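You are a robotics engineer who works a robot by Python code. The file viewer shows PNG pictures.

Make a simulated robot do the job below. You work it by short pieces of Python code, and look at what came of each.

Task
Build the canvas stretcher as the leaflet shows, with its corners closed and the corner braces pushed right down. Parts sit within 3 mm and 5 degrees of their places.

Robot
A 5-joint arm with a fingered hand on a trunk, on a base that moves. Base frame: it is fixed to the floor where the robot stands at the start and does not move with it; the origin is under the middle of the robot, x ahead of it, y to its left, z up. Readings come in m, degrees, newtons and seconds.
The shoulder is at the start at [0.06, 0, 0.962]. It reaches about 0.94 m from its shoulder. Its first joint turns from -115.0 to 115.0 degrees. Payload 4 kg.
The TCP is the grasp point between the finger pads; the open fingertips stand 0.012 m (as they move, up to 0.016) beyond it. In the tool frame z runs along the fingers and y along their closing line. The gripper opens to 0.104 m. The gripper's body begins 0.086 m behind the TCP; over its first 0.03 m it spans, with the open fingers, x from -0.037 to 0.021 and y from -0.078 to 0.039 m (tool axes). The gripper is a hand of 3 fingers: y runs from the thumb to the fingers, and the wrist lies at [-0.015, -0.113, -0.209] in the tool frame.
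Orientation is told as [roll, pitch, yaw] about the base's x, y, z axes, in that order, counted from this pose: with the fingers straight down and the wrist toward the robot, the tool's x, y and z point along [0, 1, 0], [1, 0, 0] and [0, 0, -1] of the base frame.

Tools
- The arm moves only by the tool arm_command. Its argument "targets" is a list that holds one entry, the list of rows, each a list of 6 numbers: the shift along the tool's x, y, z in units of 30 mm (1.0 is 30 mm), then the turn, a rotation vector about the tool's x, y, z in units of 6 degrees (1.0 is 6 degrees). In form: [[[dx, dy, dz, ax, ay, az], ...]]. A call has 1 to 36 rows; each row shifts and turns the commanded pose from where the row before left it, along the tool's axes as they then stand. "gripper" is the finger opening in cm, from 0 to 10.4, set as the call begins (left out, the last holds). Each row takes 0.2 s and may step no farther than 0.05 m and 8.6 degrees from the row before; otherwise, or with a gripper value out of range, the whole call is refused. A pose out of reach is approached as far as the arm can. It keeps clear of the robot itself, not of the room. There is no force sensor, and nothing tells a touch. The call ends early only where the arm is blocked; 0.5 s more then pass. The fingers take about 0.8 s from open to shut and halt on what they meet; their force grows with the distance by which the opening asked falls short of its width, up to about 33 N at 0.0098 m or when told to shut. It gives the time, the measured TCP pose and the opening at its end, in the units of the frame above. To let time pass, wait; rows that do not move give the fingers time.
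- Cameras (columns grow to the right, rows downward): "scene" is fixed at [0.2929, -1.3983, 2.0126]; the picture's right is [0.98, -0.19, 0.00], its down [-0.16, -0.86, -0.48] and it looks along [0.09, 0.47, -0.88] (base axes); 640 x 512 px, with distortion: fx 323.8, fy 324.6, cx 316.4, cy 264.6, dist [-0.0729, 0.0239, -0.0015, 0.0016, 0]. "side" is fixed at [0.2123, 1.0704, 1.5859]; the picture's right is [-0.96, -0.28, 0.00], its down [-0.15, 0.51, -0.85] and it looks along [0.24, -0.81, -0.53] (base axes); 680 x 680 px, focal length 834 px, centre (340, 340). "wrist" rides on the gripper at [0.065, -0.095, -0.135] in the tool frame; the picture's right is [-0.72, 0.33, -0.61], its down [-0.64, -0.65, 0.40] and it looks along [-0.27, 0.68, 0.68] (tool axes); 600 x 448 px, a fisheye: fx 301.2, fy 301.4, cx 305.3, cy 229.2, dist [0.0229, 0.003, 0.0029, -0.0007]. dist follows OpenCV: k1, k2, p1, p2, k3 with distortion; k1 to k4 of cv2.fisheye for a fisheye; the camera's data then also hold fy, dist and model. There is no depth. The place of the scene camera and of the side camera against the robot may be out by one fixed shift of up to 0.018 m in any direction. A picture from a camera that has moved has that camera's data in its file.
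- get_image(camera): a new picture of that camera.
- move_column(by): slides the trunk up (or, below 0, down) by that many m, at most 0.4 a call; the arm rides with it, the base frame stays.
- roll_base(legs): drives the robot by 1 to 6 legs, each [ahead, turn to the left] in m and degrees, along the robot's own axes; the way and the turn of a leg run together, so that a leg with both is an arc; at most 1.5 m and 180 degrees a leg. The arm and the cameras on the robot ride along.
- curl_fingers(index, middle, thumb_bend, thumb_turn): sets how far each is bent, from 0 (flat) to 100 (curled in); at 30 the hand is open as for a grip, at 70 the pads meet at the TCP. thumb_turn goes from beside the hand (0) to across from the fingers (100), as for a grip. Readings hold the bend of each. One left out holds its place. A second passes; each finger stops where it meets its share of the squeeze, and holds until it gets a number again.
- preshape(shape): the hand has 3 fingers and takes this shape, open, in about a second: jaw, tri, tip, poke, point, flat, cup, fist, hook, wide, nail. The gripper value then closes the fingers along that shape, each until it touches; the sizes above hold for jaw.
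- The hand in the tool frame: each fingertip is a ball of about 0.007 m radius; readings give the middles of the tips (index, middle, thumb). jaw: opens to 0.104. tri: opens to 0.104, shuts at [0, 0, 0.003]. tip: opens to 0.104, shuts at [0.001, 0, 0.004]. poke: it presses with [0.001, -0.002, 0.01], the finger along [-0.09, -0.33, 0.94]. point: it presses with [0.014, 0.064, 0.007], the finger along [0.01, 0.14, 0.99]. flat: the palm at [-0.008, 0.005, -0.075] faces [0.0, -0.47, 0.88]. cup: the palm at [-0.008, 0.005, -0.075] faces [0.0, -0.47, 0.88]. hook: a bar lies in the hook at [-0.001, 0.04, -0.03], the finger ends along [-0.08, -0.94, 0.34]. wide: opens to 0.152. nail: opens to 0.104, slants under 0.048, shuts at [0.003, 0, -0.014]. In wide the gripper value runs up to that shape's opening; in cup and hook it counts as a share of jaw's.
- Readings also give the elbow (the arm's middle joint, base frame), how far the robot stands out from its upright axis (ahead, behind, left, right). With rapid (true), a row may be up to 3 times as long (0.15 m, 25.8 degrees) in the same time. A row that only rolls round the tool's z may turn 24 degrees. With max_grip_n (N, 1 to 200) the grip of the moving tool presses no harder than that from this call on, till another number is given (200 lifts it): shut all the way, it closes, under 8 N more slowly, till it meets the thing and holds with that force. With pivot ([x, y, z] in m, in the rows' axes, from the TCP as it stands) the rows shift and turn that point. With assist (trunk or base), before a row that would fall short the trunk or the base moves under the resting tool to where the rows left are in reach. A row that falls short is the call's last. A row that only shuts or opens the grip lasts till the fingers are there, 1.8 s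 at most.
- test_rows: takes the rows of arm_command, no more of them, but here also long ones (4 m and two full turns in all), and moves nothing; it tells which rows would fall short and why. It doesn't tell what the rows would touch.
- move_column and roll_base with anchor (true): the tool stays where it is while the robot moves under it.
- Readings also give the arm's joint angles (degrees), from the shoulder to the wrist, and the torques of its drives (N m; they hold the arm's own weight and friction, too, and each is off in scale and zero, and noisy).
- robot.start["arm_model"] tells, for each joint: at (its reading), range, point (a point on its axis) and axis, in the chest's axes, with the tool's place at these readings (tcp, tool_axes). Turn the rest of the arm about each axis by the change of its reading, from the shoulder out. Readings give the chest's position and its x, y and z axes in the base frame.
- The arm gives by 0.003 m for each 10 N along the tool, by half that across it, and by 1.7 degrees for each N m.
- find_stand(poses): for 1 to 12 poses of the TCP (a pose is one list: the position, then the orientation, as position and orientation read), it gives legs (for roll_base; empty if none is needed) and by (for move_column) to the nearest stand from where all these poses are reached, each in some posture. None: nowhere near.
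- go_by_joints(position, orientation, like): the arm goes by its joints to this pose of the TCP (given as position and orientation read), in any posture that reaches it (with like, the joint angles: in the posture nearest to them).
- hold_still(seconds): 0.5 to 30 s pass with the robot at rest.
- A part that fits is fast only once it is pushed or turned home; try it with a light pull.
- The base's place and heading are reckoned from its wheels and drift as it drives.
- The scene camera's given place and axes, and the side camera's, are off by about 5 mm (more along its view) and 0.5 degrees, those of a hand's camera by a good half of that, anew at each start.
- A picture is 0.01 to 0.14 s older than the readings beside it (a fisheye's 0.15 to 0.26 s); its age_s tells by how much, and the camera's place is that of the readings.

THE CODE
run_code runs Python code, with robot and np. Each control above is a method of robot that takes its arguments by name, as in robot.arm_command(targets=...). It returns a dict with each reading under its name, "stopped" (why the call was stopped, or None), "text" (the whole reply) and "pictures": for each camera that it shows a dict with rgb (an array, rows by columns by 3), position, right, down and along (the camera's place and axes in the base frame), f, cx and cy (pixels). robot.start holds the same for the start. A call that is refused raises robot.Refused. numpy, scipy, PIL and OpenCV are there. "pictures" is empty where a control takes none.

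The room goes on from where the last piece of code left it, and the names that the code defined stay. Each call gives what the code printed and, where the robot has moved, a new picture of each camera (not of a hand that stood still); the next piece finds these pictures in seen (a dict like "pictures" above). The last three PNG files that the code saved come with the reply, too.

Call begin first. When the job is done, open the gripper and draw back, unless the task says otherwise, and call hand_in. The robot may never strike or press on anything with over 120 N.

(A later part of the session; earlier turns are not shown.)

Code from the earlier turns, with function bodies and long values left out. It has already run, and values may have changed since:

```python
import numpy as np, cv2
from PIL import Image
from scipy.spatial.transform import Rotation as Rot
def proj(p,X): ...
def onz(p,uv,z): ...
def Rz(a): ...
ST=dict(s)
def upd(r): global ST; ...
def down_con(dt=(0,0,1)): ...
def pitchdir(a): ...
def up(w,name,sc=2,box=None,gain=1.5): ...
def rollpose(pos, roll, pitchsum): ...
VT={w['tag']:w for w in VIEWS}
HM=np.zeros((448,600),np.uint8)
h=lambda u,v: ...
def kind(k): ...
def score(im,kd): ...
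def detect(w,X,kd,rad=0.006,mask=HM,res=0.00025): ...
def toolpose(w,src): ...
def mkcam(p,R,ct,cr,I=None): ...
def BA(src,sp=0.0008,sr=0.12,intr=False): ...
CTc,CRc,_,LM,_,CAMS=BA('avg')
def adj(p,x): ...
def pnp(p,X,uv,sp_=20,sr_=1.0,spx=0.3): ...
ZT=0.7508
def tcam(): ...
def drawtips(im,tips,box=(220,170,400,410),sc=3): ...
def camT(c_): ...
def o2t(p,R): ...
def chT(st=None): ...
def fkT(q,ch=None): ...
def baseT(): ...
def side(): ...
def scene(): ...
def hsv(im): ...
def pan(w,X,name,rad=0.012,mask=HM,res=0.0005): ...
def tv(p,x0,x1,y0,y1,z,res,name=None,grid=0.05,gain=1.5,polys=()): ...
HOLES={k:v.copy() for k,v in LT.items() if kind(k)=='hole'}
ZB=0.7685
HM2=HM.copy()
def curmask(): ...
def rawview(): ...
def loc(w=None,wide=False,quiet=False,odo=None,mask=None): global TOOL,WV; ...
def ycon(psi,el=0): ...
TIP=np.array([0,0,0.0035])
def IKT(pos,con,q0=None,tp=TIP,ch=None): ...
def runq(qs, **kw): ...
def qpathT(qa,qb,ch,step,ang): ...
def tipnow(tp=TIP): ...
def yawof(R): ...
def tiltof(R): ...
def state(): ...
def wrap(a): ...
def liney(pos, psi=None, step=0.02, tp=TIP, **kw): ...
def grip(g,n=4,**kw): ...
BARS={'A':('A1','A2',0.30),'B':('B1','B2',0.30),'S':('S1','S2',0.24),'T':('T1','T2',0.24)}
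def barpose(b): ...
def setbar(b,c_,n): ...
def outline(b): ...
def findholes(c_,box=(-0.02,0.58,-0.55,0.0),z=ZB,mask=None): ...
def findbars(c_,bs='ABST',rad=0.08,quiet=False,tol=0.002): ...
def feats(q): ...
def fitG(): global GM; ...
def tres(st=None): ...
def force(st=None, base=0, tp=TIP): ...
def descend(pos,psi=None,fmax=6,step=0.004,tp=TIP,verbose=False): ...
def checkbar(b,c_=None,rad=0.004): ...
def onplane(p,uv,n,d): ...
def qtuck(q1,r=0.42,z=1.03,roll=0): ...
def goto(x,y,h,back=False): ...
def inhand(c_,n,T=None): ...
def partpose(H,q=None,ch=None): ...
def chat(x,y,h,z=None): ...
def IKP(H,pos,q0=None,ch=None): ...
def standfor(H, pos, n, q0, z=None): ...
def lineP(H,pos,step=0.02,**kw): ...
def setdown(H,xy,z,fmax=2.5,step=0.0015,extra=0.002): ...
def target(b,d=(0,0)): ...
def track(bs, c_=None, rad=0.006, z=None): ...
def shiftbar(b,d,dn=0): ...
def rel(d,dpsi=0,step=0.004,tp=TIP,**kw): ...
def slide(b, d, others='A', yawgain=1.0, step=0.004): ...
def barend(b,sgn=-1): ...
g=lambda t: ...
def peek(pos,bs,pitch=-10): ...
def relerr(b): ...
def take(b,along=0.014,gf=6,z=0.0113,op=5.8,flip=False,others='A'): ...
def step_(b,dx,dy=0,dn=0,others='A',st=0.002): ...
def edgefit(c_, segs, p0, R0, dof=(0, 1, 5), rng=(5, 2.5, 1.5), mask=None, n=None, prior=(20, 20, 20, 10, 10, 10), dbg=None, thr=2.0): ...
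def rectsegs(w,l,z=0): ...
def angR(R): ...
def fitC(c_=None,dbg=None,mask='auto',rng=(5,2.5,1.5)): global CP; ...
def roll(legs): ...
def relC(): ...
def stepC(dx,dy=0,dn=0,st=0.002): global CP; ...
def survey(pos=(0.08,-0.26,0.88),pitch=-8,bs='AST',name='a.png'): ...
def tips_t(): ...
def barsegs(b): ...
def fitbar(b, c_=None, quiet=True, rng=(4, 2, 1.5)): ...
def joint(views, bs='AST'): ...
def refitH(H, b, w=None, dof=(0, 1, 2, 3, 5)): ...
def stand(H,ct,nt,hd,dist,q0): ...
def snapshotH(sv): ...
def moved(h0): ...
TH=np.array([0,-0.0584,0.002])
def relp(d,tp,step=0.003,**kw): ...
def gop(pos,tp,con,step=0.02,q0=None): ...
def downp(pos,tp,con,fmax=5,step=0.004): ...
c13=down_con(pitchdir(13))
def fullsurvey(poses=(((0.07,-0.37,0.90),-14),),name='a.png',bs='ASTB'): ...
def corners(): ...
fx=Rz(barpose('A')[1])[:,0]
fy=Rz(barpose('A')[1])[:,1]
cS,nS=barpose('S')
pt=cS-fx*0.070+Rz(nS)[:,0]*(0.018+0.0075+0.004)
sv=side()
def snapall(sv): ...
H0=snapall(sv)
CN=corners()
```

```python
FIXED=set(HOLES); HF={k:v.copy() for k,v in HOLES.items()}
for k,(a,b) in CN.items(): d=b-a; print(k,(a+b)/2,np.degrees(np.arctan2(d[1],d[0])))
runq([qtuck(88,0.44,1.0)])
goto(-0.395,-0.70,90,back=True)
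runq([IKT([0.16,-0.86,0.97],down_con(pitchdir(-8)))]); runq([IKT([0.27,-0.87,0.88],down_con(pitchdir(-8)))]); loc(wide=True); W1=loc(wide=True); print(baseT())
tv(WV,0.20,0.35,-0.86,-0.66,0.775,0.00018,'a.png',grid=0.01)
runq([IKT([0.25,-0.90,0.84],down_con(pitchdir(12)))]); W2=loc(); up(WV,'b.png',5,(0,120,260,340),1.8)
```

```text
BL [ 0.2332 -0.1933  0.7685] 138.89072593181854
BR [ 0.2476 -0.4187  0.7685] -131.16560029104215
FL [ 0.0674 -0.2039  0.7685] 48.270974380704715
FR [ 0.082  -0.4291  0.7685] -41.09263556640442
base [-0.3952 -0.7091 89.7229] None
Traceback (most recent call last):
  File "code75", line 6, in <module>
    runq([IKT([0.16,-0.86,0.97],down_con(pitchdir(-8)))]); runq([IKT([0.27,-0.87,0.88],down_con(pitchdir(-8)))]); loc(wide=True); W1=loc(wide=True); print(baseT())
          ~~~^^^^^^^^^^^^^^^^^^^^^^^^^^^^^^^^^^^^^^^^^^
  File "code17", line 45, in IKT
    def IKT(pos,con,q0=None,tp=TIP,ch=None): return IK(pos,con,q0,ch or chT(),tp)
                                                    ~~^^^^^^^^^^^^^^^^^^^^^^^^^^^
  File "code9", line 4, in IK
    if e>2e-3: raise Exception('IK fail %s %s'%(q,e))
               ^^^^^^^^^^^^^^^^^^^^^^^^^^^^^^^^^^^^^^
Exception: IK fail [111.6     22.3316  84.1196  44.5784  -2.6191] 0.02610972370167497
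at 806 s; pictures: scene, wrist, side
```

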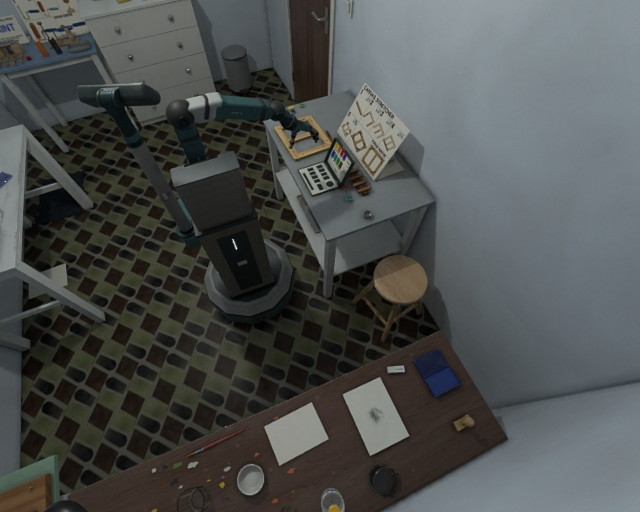

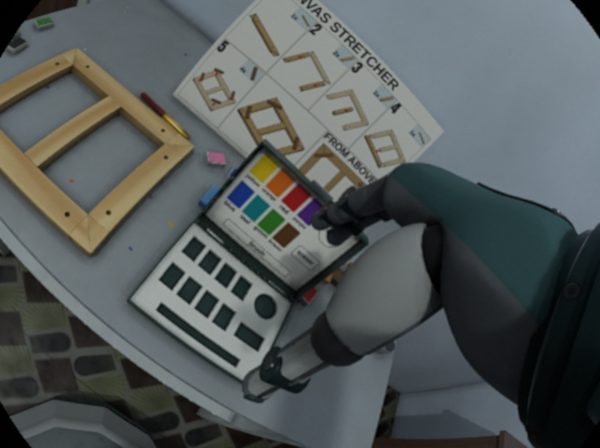

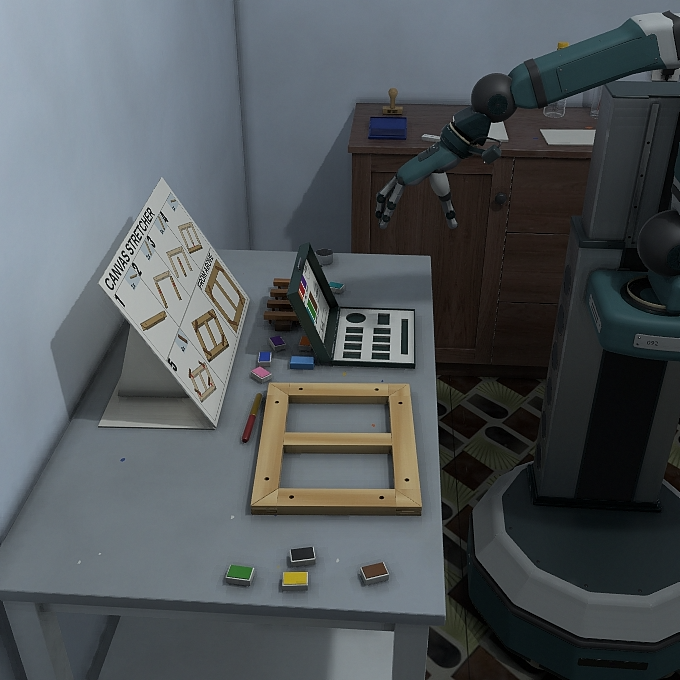

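```python
loc(wide=True); print(baseT())
runq([IKT([0.16,-0.83,0.99],down_con(pitchdir(-8)))]); runq([IKT([0.29,-0.87,0.97],down_con(pitchdir(-8)))]); runq([IKT([0.29,-0.87,0.88],down_con(pitchdir(-8)))]); W1=loc(wide=True); print(baseT())
tv(WV,0.20,0.35,-0.86,-0.66,0.775,0.00018,'a.png',grid=0.01)
runq([IKT([0.27,-0.87,0.84],down_con(pitchdir(8)))]); W2=loc(); up(WV,'b.png',5,(60,120,320,340),1.8)
```

```text
loc n 13 res {'red': 1.4} corr [-0.    0.   -0.12  0.01  0.04 -0.   -0.31  0.97 -0.17] tool [ 0.0437 -0.6188  0.9979] [0.01 0.13 1.6 ]
[-0.3955 -0.7082 89.5531]
loc n 4 res {} corr [-0.    0.   -0.01  0.   -0.01 -0.   -0.23  0.47 -0.01] tool [ 0.29   -0.8672  0.8818] [  0.03   7.99 -19.19]
[-0.3958 -0.7077 89.5444]
loc n 4 res {} corr [ 0.23  0.    0.17 -0.01 -0.04 -0.03  0.23  0.   -0.  ] tool [ 0.2683 -0.8676  0.8437] [  0.04  -8.04 -19.81]
at 813 s; pictures: scene, wrist, side, a.png, b.png
```

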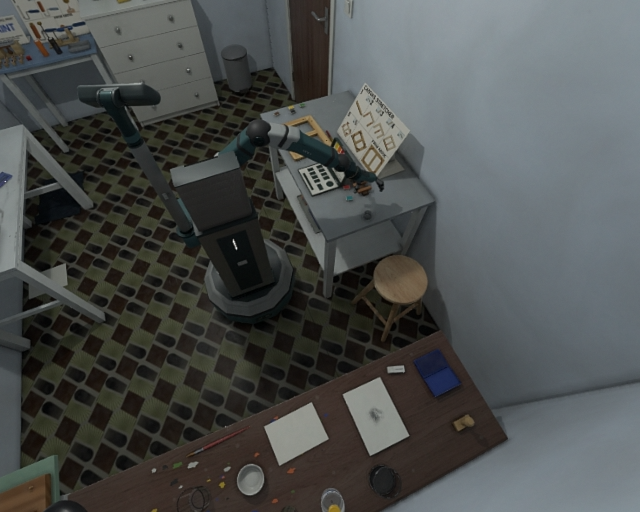

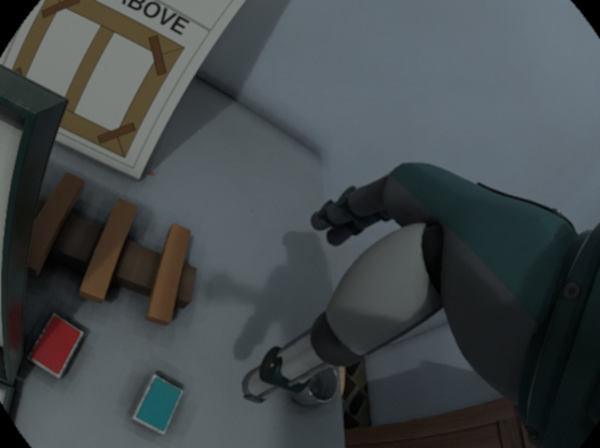

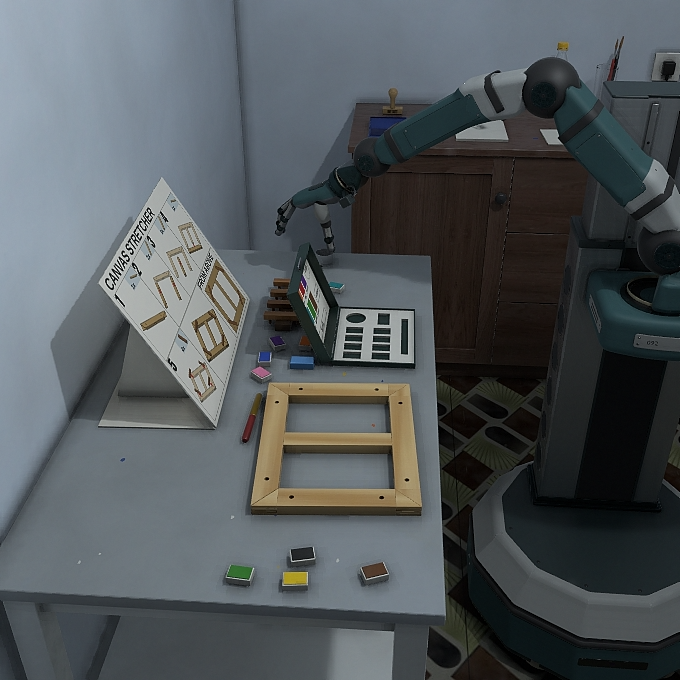

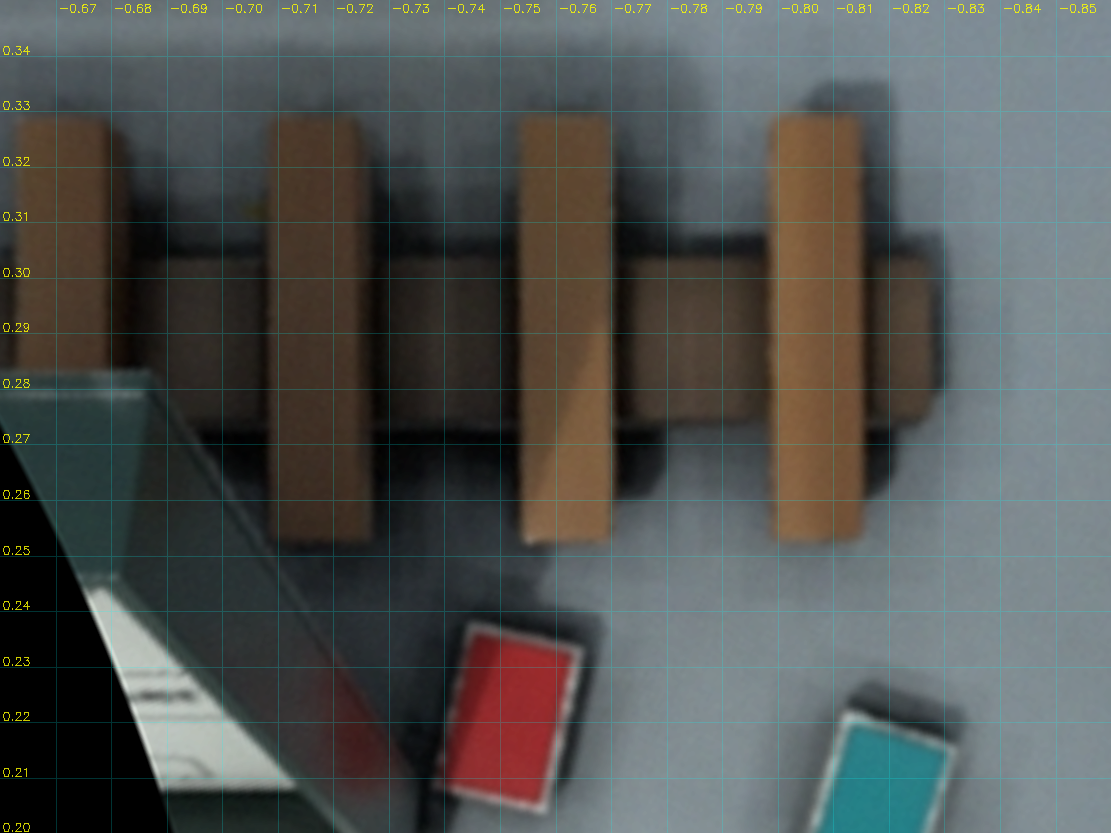

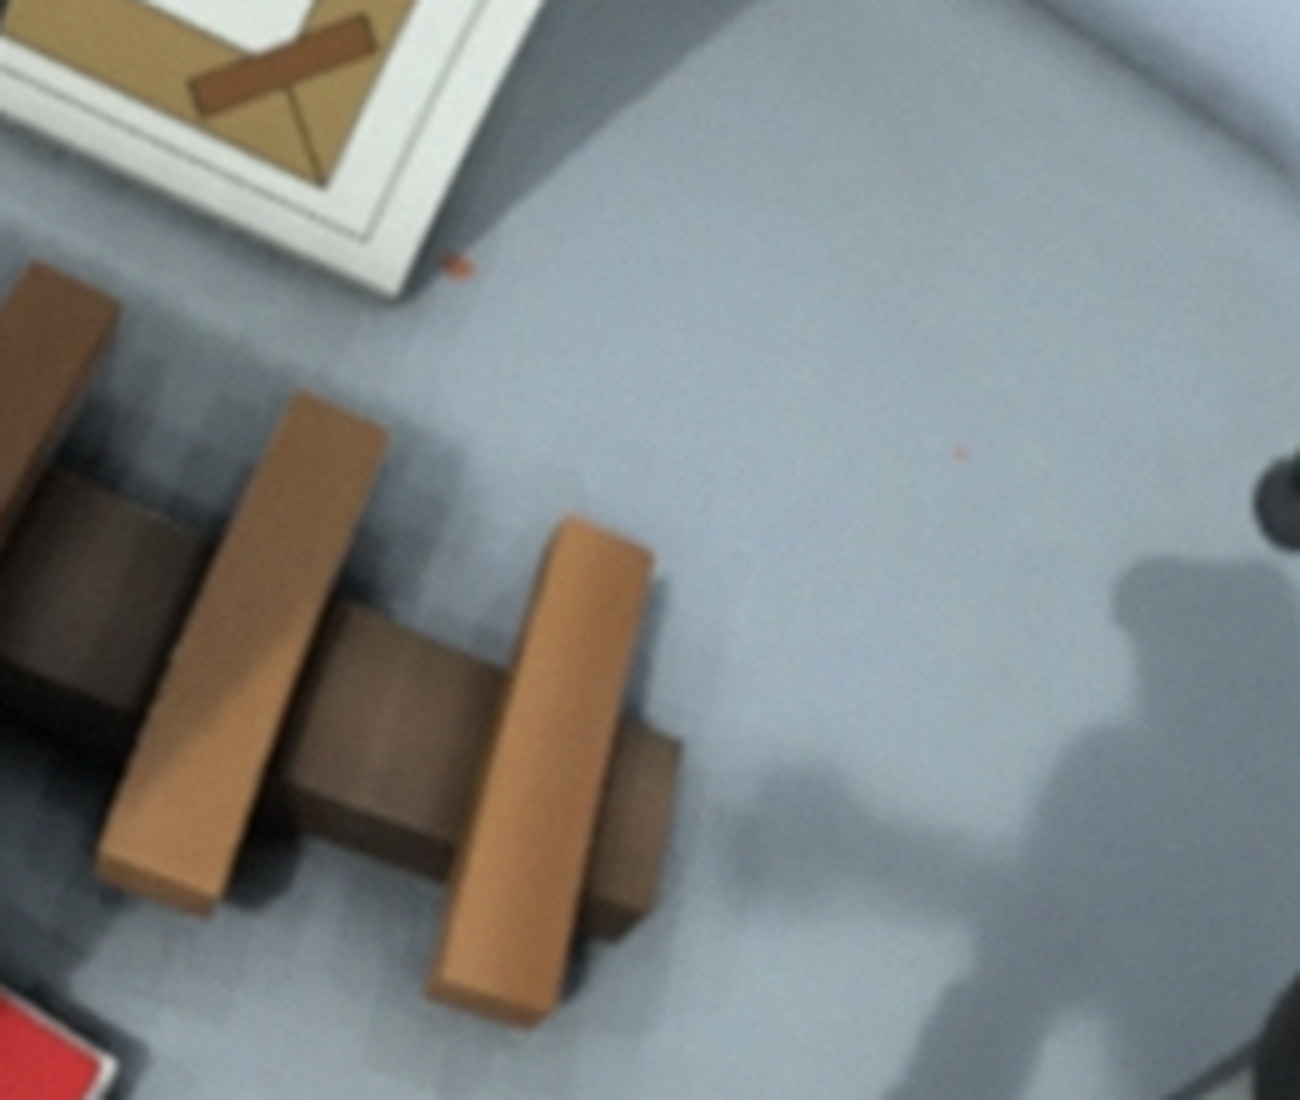

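```python
def edge1(c_,a,b,nrm,rng=(3,1.5)):
    # offset (mm) of one edge along nrm
    a=np.array(a,float);b=np.array(b,float); ex=np.array(nrm,float); ey=(b-a)/np.linalg.norm(b-a); R=np.c_[ex,ey,np.cross(ex,ey)]; L=np.linalg.norm(b-a)
    p,_,e,n=edgefit(c_,[((0,0,0),(0,L,0))],a,R,dof=(0,),rng=rng,thr=1.0); return (p-a)@ex*1e3,n
VS={'W1':W1,'W2':W2,'rack':VT['rack']['T'],'rack2':VT['rack2']['T'],'rack3':VT['rack3']['T']}
for Y in(-0.8068,-0.7618):
  for z in(0.773,0.775,0.777):
    print('Y',Y,'z',z)
    for k,c_ in VS.items():
        f_=edge1(c_,(0.329,Y+.007,z),(0.329,Y-.007,z),(1,0,0)); l=edge1(c_,(0.26,Y+.008,z),(0.325,Y+.008,z),(0,1,0)); r_=edge1(c_,(0.26,Y-.008,z),(0.325,Y-.008,z),(0,1,0)); n_=edge1(c_,(0.253,Y+.007,z),(0.253,Y-.007,z),(1,0,0),rng=(2,1))
        print('  ',k,c_['position'].round(3),'far %.1f near %.1f left %.1f right %.1f'%(329+f_[0],253+n_[0],Y*1e3+8+l[0],Y*1e3-8+r_[0]))
```

```text
Y -0.8068 z 0.773
   W1 [ 0.242 -0.78   1.027] far 330.0 near 252.7 left -799.0 right -815.4
   W2 [ 0.186 -0.768  0.962] far 332.2 near 254.6 left -799.7 right -815.8
   rack [ 0.24  -0.751  1.065] far 329.9 near 253.3 left -799.3 right -815.7
   rack2 [ 0.16  -0.719  1.029] far 331.6 near 254.9 left -800.1 right -816.2
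   rack3 [ 0.242 -0.769  1.01 ] far 330.3 near 252.7 left -799.1 right -815.4
Y -0.8068 z 0.775
   W1 [ 0.242 -0.78   1.027] far 329.4 near 252.7 left -798.9 right -815.1
   W2 [ 0.186 -0.768  0.962] far 330.6 near 253.9 left -799.4 right -815.3
   rack [ 0.24  -0.751  1.065] far 329.3 near 253.1 left -798.9 right -815.3
   rack2 [ 0.16  -0.719  1.029] far 330.2 near 254.1 left -799.5 right -815.4
   rack3 [ 0.242 -0.769  1.01 ] far 329.6 near 252.6 left -798.9 right -815.0
Y -0.8068 z 0.777
   W1 [ 0.242 -0.78   1.027] far 328.7 near 252.6 left -798.7 right -814.8
   W2 [ 0.186 -0.768  0.962] far 329.1 near 253.1 left -799.1 right -814.8
   rack [ 0.24  -0.751  1.065] far 328.7 near 253.0 left -798.6 right -814.8
   rack2 [ 0.16  -0.719  1.029] far 328.9 near 253.5 left -798.9 right -814.7
   rack3 [ 0.242 -0.769  1.01 ] far 328.9 near 252.5 left -798.6 right -814.7
Y -0.7618 z 0.773
   W1 [ 0.242 -0.78   1.027] far 330.1 near 252.8 left -753.4 right -770.2
   W2 [ 0.186 -0.768  0.962] far 331.9 near 254.4 left -753.4 right -770.0
   rack [ 0.24  -0.751  1.065] far 330.0 near 252.8 left -753.7 right -770.3
   rack2 [ 0.16  -0.719  1.029] far 331.1 near 254.3 left -753.8 right -770.7
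   rack3 [ 0.242 -0.769  1.01 ] far 330.2 near 252.5 left -753.2 right -769.7
Y -0.7618 z 0.775
   W1 [ 0.242 -0.78   1.027] far 329.4 near 252.7 left -753.6 right -770.3
   W2 [ 0.186 -0.768  0.962] far 330.3 near 253.7 left -753.6 right -770.0
   rack [ 0.24  -0.751  1.065] far 329.3 near 252.7 left -753.7 right -770.2
   rack2 [ 0.16  -0.719  1.029] far 329.8 near 253.6 left -753.5 right -770.3
   rack3 [ 0.242 -0.769  1.01 ] far 329.4 near 252.4 left -753.4 right -769.7
Y -0.7618 z 0.777
   W1 [ 0.242 -0.78   1.027] far 328.7 near 252.7 left -753.8 right -770.4
   W2 [ 0.186 -0.768  0.962] far 328.8 near 252.9 left -753.7 right -770.0
   rack [ 0.24  -0.751  1.065] far 328.7 near 252.6 left -753.7 right -770.0
   rack2 [ 0.16  -0.719  1.029] far 328.6 near 252.9 left -753.2 right -769.9
   rack3 [ 0.242 -0.769  1.01 ] far 328.7 near 252.3 left -753.5 right -769.7
at 813 s; pictures: none, as the robot has not moved
```

```python
ZR=0.7770; BSEG=rectsegs(0.0758,0.016)
BR_={4:(np.array([0.2908,-0.8068,ZR]),0.0),3:(np.array([0.2908,-0.7618,ZR]),0.0),2:(np.array([0.2908,-0.7168,ZR]),0.0),1:(np.array([0.2908,-0.6718,ZR]),0.0)}
def fitbrace(i,c_=None,mask=None,dbg=None,rng=(4,2,1.2),segs=None):
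    c_=c_ or WV; p0,n0=BR_[i]; p,R,e,n=edgefit(c_,segs or BSEG,p0,Rz(n0),mask=mask,dbg=dbg,rng=rng,thr=1.2); d=np.linalg.norm(p-p0); BR_[i]=(p,angR(R)); print('brace',i,p[:2].round(4),'n %.2f moved %.1f res %.2f pts %d'%(angR(R),d*1e3,e,n)); return d,e,n
fitbrace(4,W2); fitbrace(3,W2)
upd(robot.preshape(shape='tip')); grip(9.0); print(ST['fingertips'])
c4,n4=BR_[4]
q=IKT([c4[0],c4[1],0.7728],ycon(n4)); p,R=fkT(q); print(q,tiltof(R),'cam',p+R@CTc)
liney([c4[0],c4[1]-0.04,0.83],n4); liney([c4[0],c4[1],0.805],n4); loc(); state(); fitbrace(4,dbg='a.png',mask=HM2)
```

```text
brace 4 [ 0.2911 -0.8069] n 0.61 moved 0.3 res 0.16 pts 85
brace 3 [ 0.2908 -0.7618] n 0.29 moved 0.1 res 0.15 pts 90
[[0.0003, 0.0519, 0.0038], [-0.0085, -0.0043, -0.0471], [-0.0001, -0.0529, 0.0025]]
[102.9188  48.5871  76.5447  16.5171 -17.733 ] -10.88940651969458 cam [ 0.1964 -0.7172  0.8945]
loc n 1 res {} corr [ 0.26 -0.06  0.05 -0.   -0.   -0.    0.26 -0.06 -0.  ] tool [ 0.2929 -0.8048  0.8095] [-10.75  -0.25   0.49]
t 819.1 tip [ 0.2923 -0.8054  0.806 ] yaw 0.47 tilt -10.72 el 0.19 q [102.8  45.8  75.8  19.9 -17.4] w 0.0893 tq [ -1.12 -29.11  -7.13  -0.77  -0.06]
brace 4 [ 0.2912 -0.8065] n 0.55 moved 0.4 res 0.08 pts 44
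at 819 s; pictures: scene, wrist, side, a.png
```

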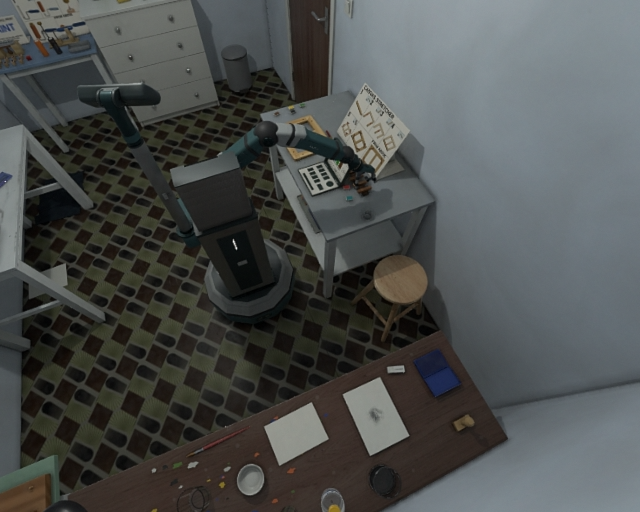

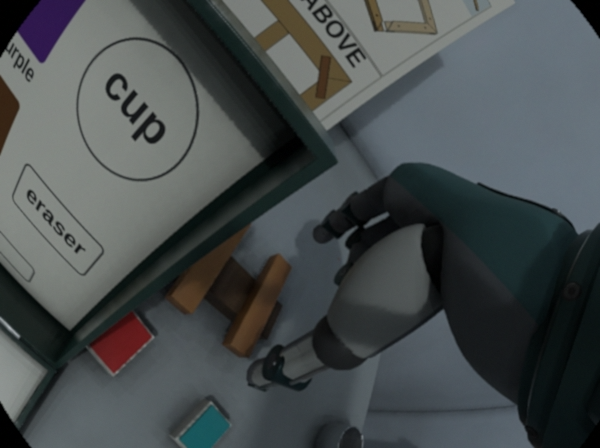

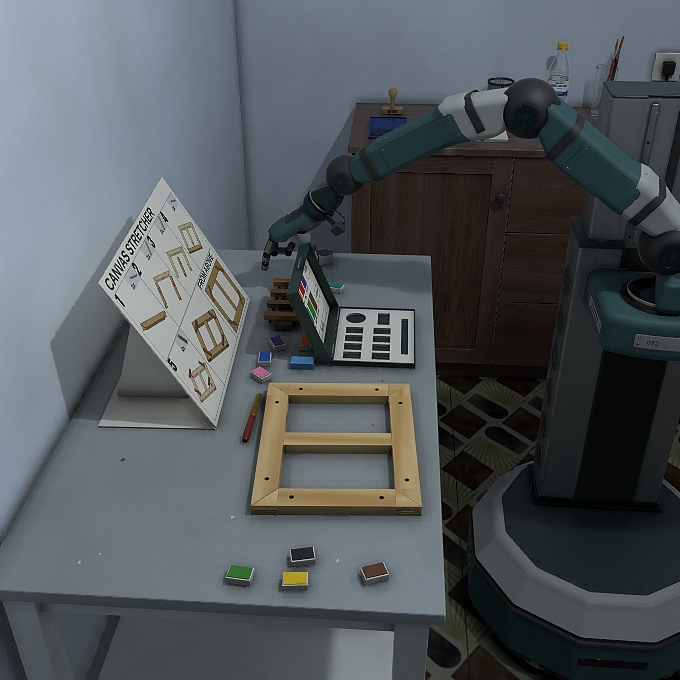

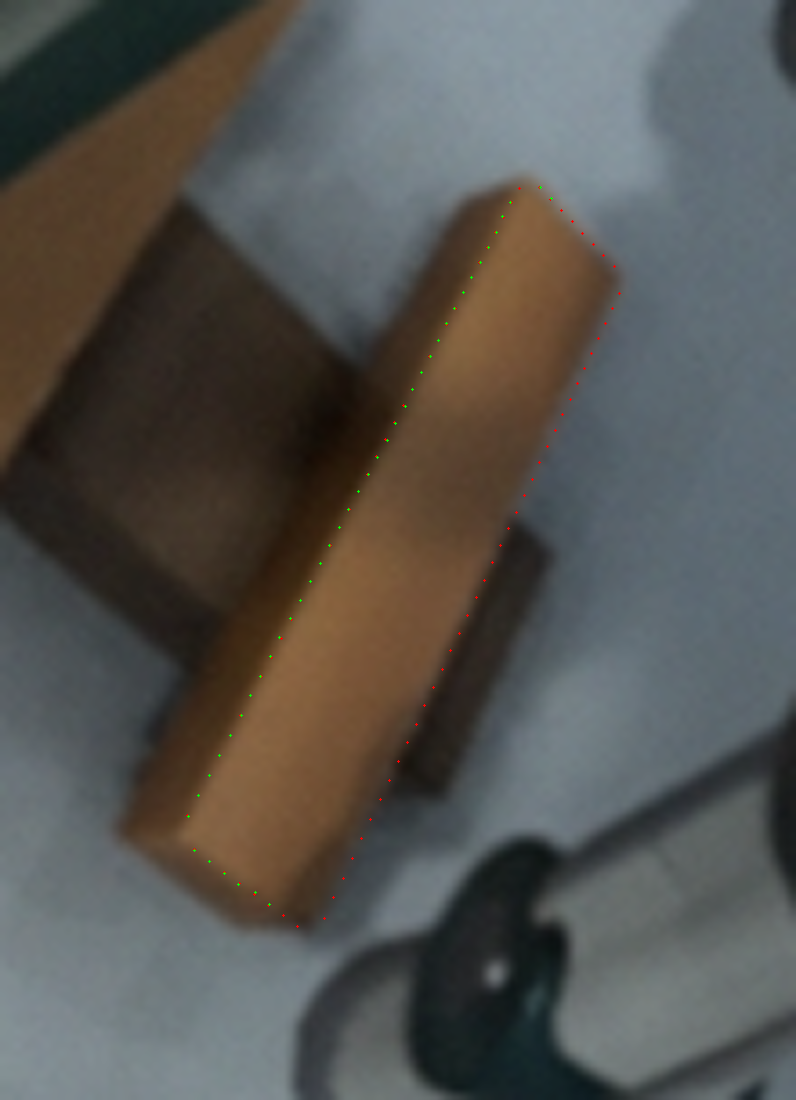

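```python
HM3=np.zeros((448,600),np.uint8)
cv2.fillPoly(HM3,[np.array([(308,226),(318,208),(345,188),(385,168),(405,157),(440,162),(490,180),(560,205),(600,220),(600,448),(515,448),(512,402),(470,375),(440,315),(360,368),(320,372),(305,390),(262,396),(244,385),(244,362),(268,340),(310,318),(326,292),(330,262),(318,250),(306,243)])],1)
def curmask():
    if ST['shape']=='tip' and ST['gripper_width']>0.06: return HM3
    return HM if ST['gripper_width']>0.095 else HM2
fitbrace(4,mask=HM3); c4,n4=BR_[4]
def corr():
    # vision minus model, for the fingertip point
    p,R=TOOL; return p+R@TIP-tipnow()
o=corr(); print(o)
assert descend(np.array([c4[0],c4[1],0.7728])-o*[1,1,0.5],n4,fmax=4); loc(); state(); d,e,n=fitbrace(4,mask=HM3,dbg='a.png'); p,R=TOOL; print('tip - brace',(p+R@TIP-BR_[4][0])*1e3)
```

```text
brace 4 [ 0.2912 -0.8064] n 0.66 moved 0.1 res 0.16 pts 84
[ 0.0006 -0.      0.0001]
loc n 1 res {} corr [ 0.2   0.55 -0.11  0.   -0.   -0.02  0.2   0.55  0.02] tool [ 0.2905 -0.804   0.7762] [-10.97   0.2    0.81]
t 824.6 tip [ 0.2895 -0.8064  0.7735] yaw 0.76 tilt -10.95 el -0.17 q [102.9  48.3  76.9  16.6 -17.9] w 0.0893 tq [ -0.92 -29.25  -7.36  -0.8   -0.07]
brace 4 [ 0.295  -0.8055] n 1.22 moved 3.9 res 0.27 pts 51
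tip - brace [-4.4948  0.8322 -4.2447]
at 825 s; pictures: scene, wrist, side, a.png
```

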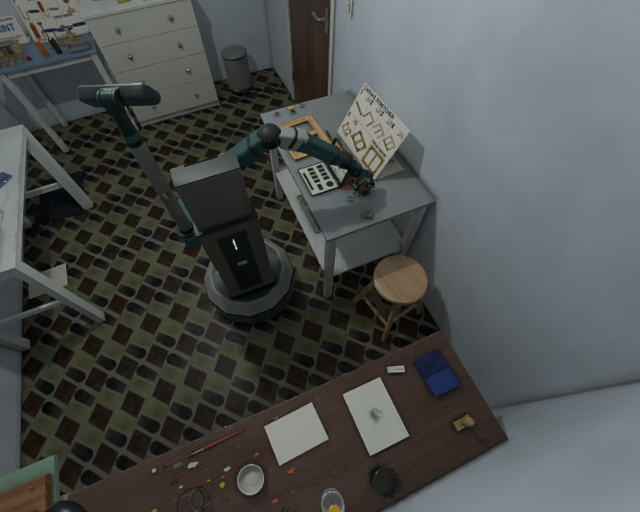

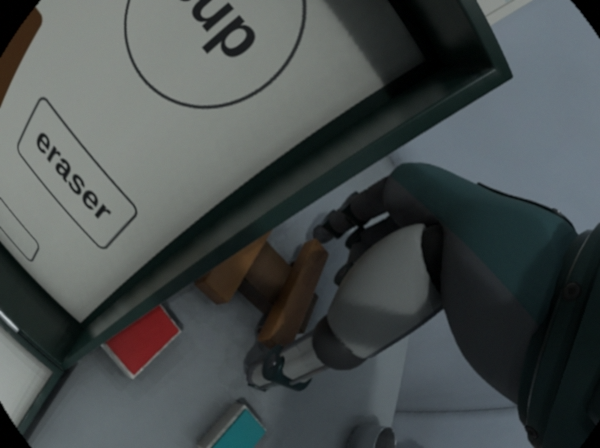

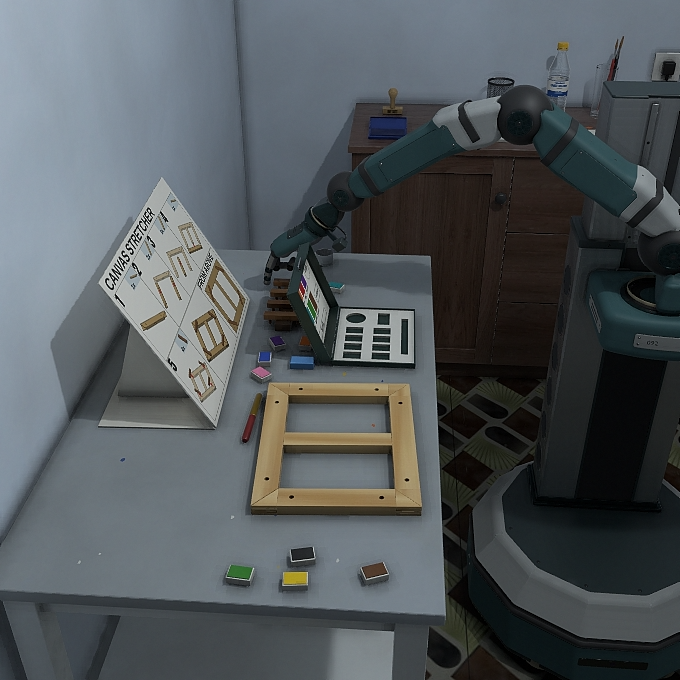

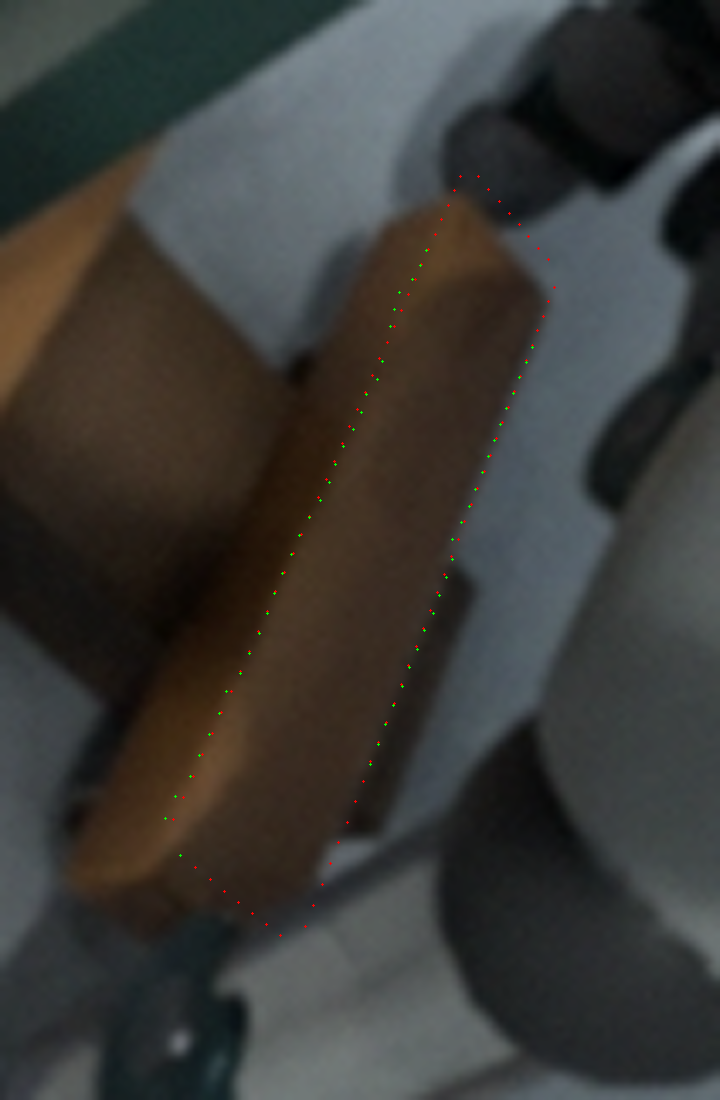

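```python
BR_[4]=(c4,n4)
BL_,BW_,BT_=0.0758,0.016,0.010
def boxsegs(cam_in_part):
    # visible edges of the brace body; part frame: x along, z up, origin on the top face
    l,w,t=BL_/2,BW_/2,BT_; cx,cy,cz=cam_in_part; S=list(rectsegs(BL_,BW_))
    sy=np.sign(cy) if abs(cy)>w+0.01 else 0; sx=np.sign(cx) if abs(cx)>l+0.01 else 0
    if sy: S+=[((-l,sy*w,-t),(l,sy*w,-t)),((-l,sy*w,0.001),(-l,sy*w,-t-0.001)),((l,sy*w,0.001),(l,sy*w,-t-0.001))]
    if sx: S+=[((sx*l,-w,-t),(sx*l,w,-t))]
    return S
HM4=np.zeros((448,600),np.uint8)
cv2.fillPoly(HM4,[np.array([(335,215),(385,168),(405,157),(600,220),(600,448),(440,315),(360,368),(305,390),(262,396),(250,380),(262,352),(278,338),(308,318),(330,292)])],1)
def fitbrace(i,c_=None,mask=None,dbg=None,rng=(3,2,1.2)):
    c_=c_ or WV; p0,n0=BR_[i]; sg=boxsegs(Rz(n0).T@(c_['position']-p0)); p,R,e,n=edgefit(c_,sg,p0,Rz(n0),mask=mask,dbg=dbg,rng=rng,thr=1.2,prior=(2,3,3,3,3,3)); d=np.linalg.norm(p-p0); BR_[i]=(p,angR(R)); print('brace',i,p[:2].round(4),'n %.2f moved %.1f res %.2f pts %d'%(angR(R),d*1e3,e,n)); return d,e,n
fitbrace(4,mask=HM4); p,R=TOOL; d=BR_[4][0]-(p+R@TIP); print(d*1e3); rel([0,d[1],0]); loc(); fitbrace(4,mask=HM4); p,R=TOOL; print((BR_[4][0]-(p+R@TIP))*1e3)
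grip(0,6,max_grip_n=9); loc(); state(); print(ST['fingertips']); fitbrace(4,mask=HM4,dbg='a.png'); HK=inhand(*BR_[4]); print(HK)
c4=BR_[4][0]; lineP(HK,c4+[0,0,0.016],step=0.004); print(force()); lineP(HK,c4+[0,-0.03,0.05],step=0.01); loc(); up(WV,'b.png',7,(220,210,360,390),1.9)
```

```text
brace 4 [ 0.2915 -0.8057] n 0.31 moved 0.8 res 0.27 pts 91
[ 1.0403 -1.0745  4.2447]
loc n 1 res {} corr [ 0.22  0.48 -0.08  0.   -0.   -0.02  0.22  0.48  0.02] tool [ 0.2902 -0.8052  0.7759] [-11.01   0.21   0.79]
brace 4 [ 0.2914 -0.8056] n 0.83 moved 0.1 res 0.33 pts 99
[1.2667 0.2205 4.5565]
loc n 1 res {} corr [ 0.22  0.48 -0.08  0.   -0.   -0.02  0.22  0.48  0.02] tool [ 0.2902 -0.8052  0.7759] [-11.01   0.21   0.79]
t 828.6 tip [ 0.2895 -0.8064  0.7735] yaw 0.84 tilt -11.01 el -0.19 q [102.9  48.3  76.9  16.6 -18. ] w 0.0721 tq [ -1.07 -29.42  -7.54  -0.77  -0.06]
[[-0.0006, 0.0437, 0.0037], [-0.0089, -0.0029, -0.0587], [0.0003, -0.0432, 0.0031]]
brace 4 [ 0.2903 -0.8057] n 1.21 moved 1.1 res 0.29 pts 100
(array([-0.0007,  0.0001, -0.001 ]), array([[ 0.0065,  0.9816, -0.191 ],
       [ 1.    , -0.0073, -0.0037],
       [-0.005 , -0.191 , -0.9816]]))
[ 1.2517 -0.8742 -1.5864]
loc n 3 res {} corr [ 0.01  0.02  0.08  0.   -0.03 -0.04  0.01  0.02 -0.01] tool [ 0.2904 -0.8362  0.8258] [-10.91   0.15  -1.64]
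at 832 s; pictures: scene, wrist, side, a.png, b.png
```

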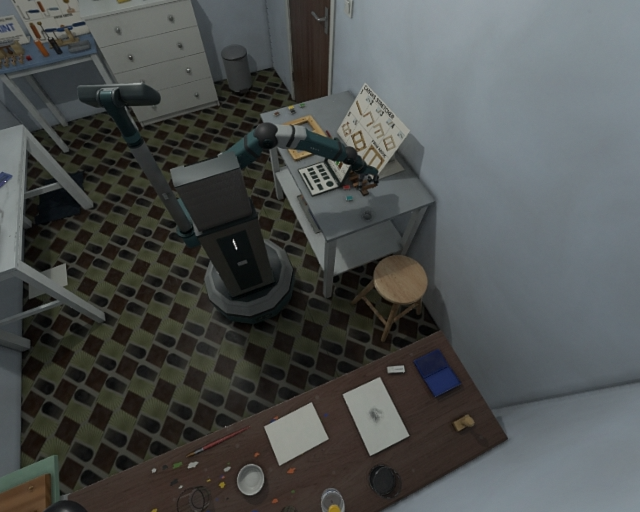

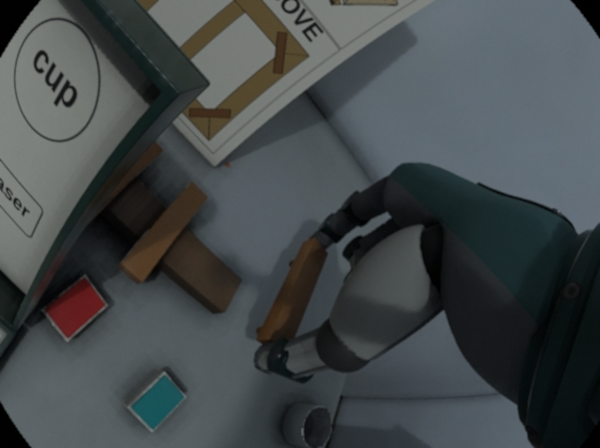

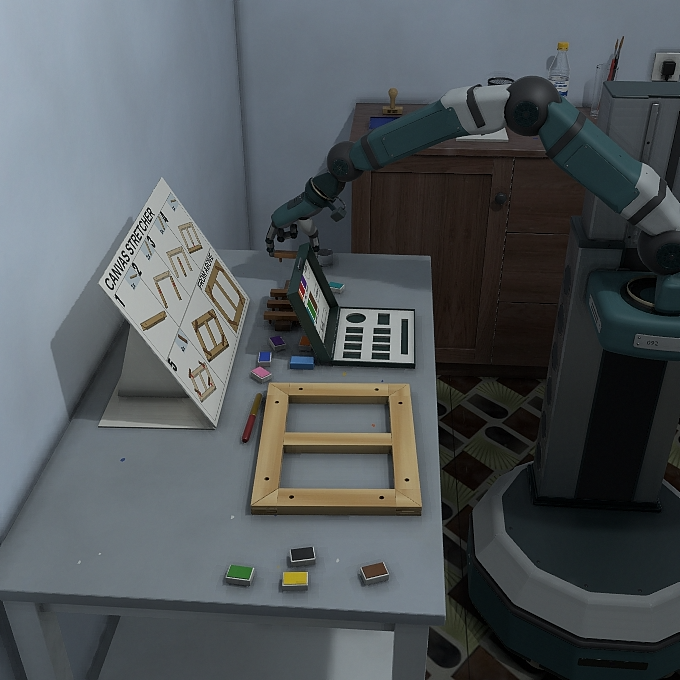

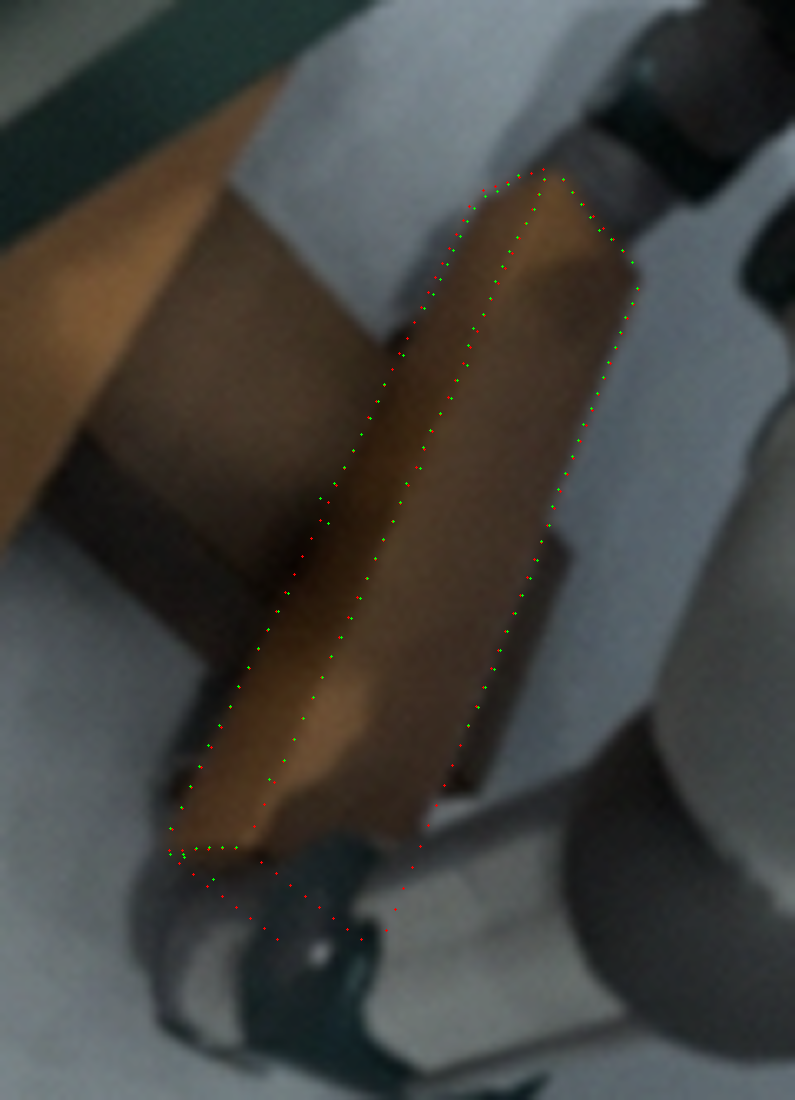

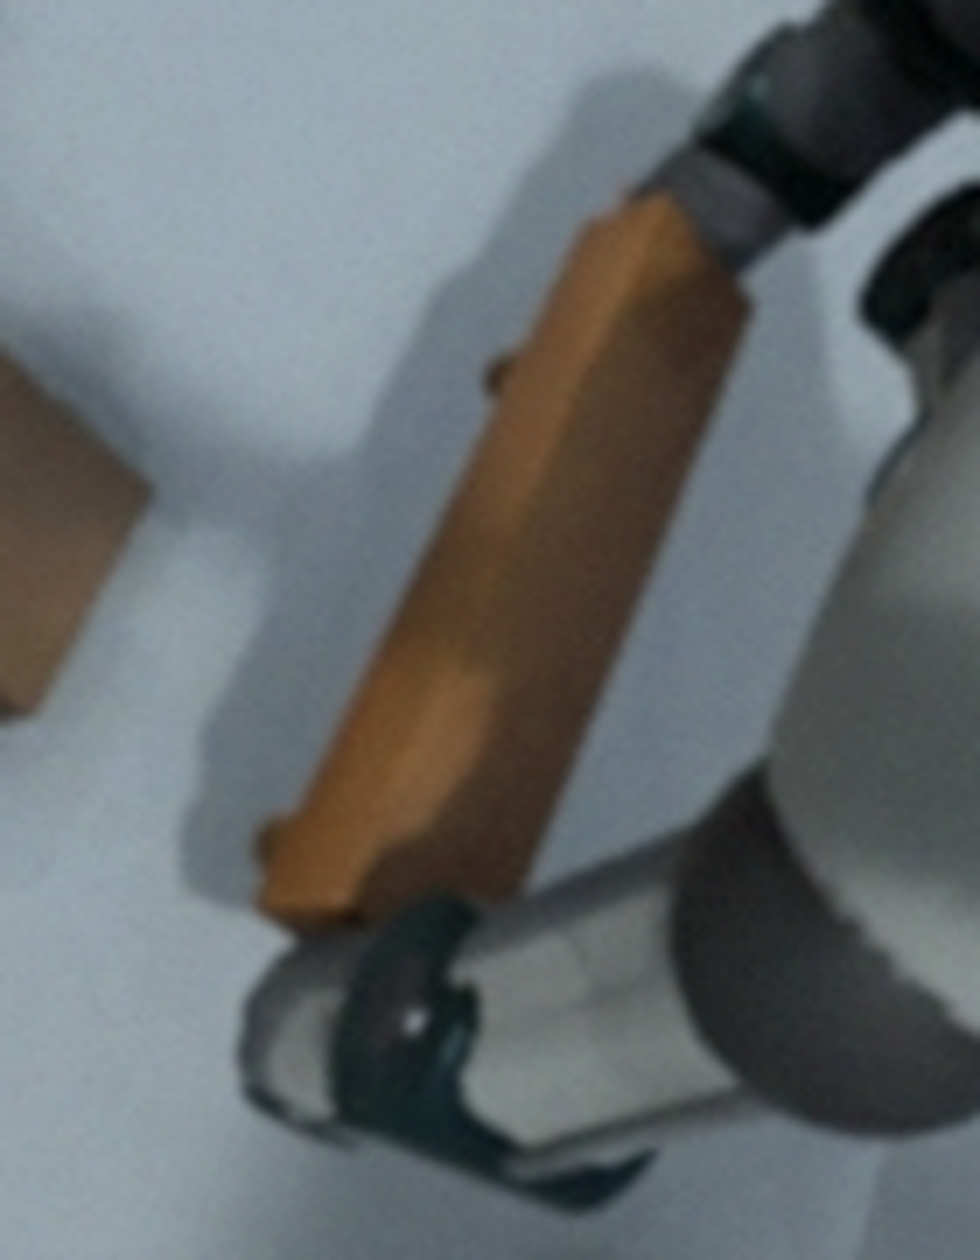

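```python
PEG=0.02687
def drawbrace(c_,p,R,name,box=(225,205,355,385),sc=7,extra=(),pl=0.012,gain=1.8):
    o=cv2.resize(np.clip(c_['rgb'][box[1]:box[3],box[0]:box[2]]*float(gain),0,255).astype(np.uint8),None,fx=sc,fy=sc,interpolation=cv2.INTER_CUBIC)
    def dots(X,col):
        for u in (proj(c_,X)-box[:2]+0.5)*sc: cv2.circle(o,(int(u[0]),int(u[1])),1,col,-1)
    for a,b in boxsegs(R.T@(c_['position']-p)):
        dots((np.array(a)+np.outer(np.linspace(0,1,20),np.array(b)-a))@R.T+p,(255,0,0))
    th=np.linspace(0,2*np.pi,17)
    for sx in(-1,1):
        dots(np.c_[sx*PEG+0.0025*np.cos(th),0.0025*np.sin(th),0*th-BT_-pl]@R.T+p,(0,255,0))
    for X in extra: dots(np.c_[0.0035*np.cos(th),0.0035*np.sin(th),0*th]+X,(0,255,255))
    if name: Image.fromarray(o).save(name)
    return o
def refitK(H,w=None,name=None,prior=(0.7,0.7,0.4,2,0.7,1)):
    w=w or rawview(); c_=dict(tcam(),rgb=w['rgb']); sg=boxsegs(H[1].T@(CTc-H[0]))
    p,R,e,n=edgefit(c_,sg,H[0],H[1],dof=range(6),mask=HM4,rng=(2.5,1.5,1.2),thr=1.5,prior=prior)
    print('inhand d(mm)',(H[1].T@(p-H[0])*1e3).round(2),'rot',Rot.from_matrix(H[1].T@R).as_rotvec(degrees=True).round(2),'res %.2f n %d'%(e,n))
    if name: drawbrace(c_,p,R,name)
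    return p,R
HK0=HK; HK1=refitK(HK,WV['raw'],'a.png')
drawbrace(dict(tcam(),rgb=WV['rgb']),*HK0,'b.png')
def btarget(nm,hint):
    a,b=CN[nm]; d=b-a; n=np.degrees(np.arctan2(d[1],d[0])); n=n if abs(wrap(n-hint))<90 else wrap(n+180); c_=(a+b)/2; c_[2]=ZB+BT_; return c_,n
ct,nt=btarget('BR',45); print(ct,nt,standfor(HK,ct,nt,[55,60,50,30,-17]))
```

```text
inhand d(mm) [ 1.31 -1.9  -1.94] rot [ 4.75 -0.66  0.15] res 0.12 n 105
[ 0.2476 -0.4187  0.7785] 48.83439970895785 (np.float64(-0.21142602536492977), array([ 55.4233,  63.6354,  47.4689,  30.7234, -18.0036]), np.float64(1.0582673626302608e-10))
at 832 s; pictures: a.png, b.png
```

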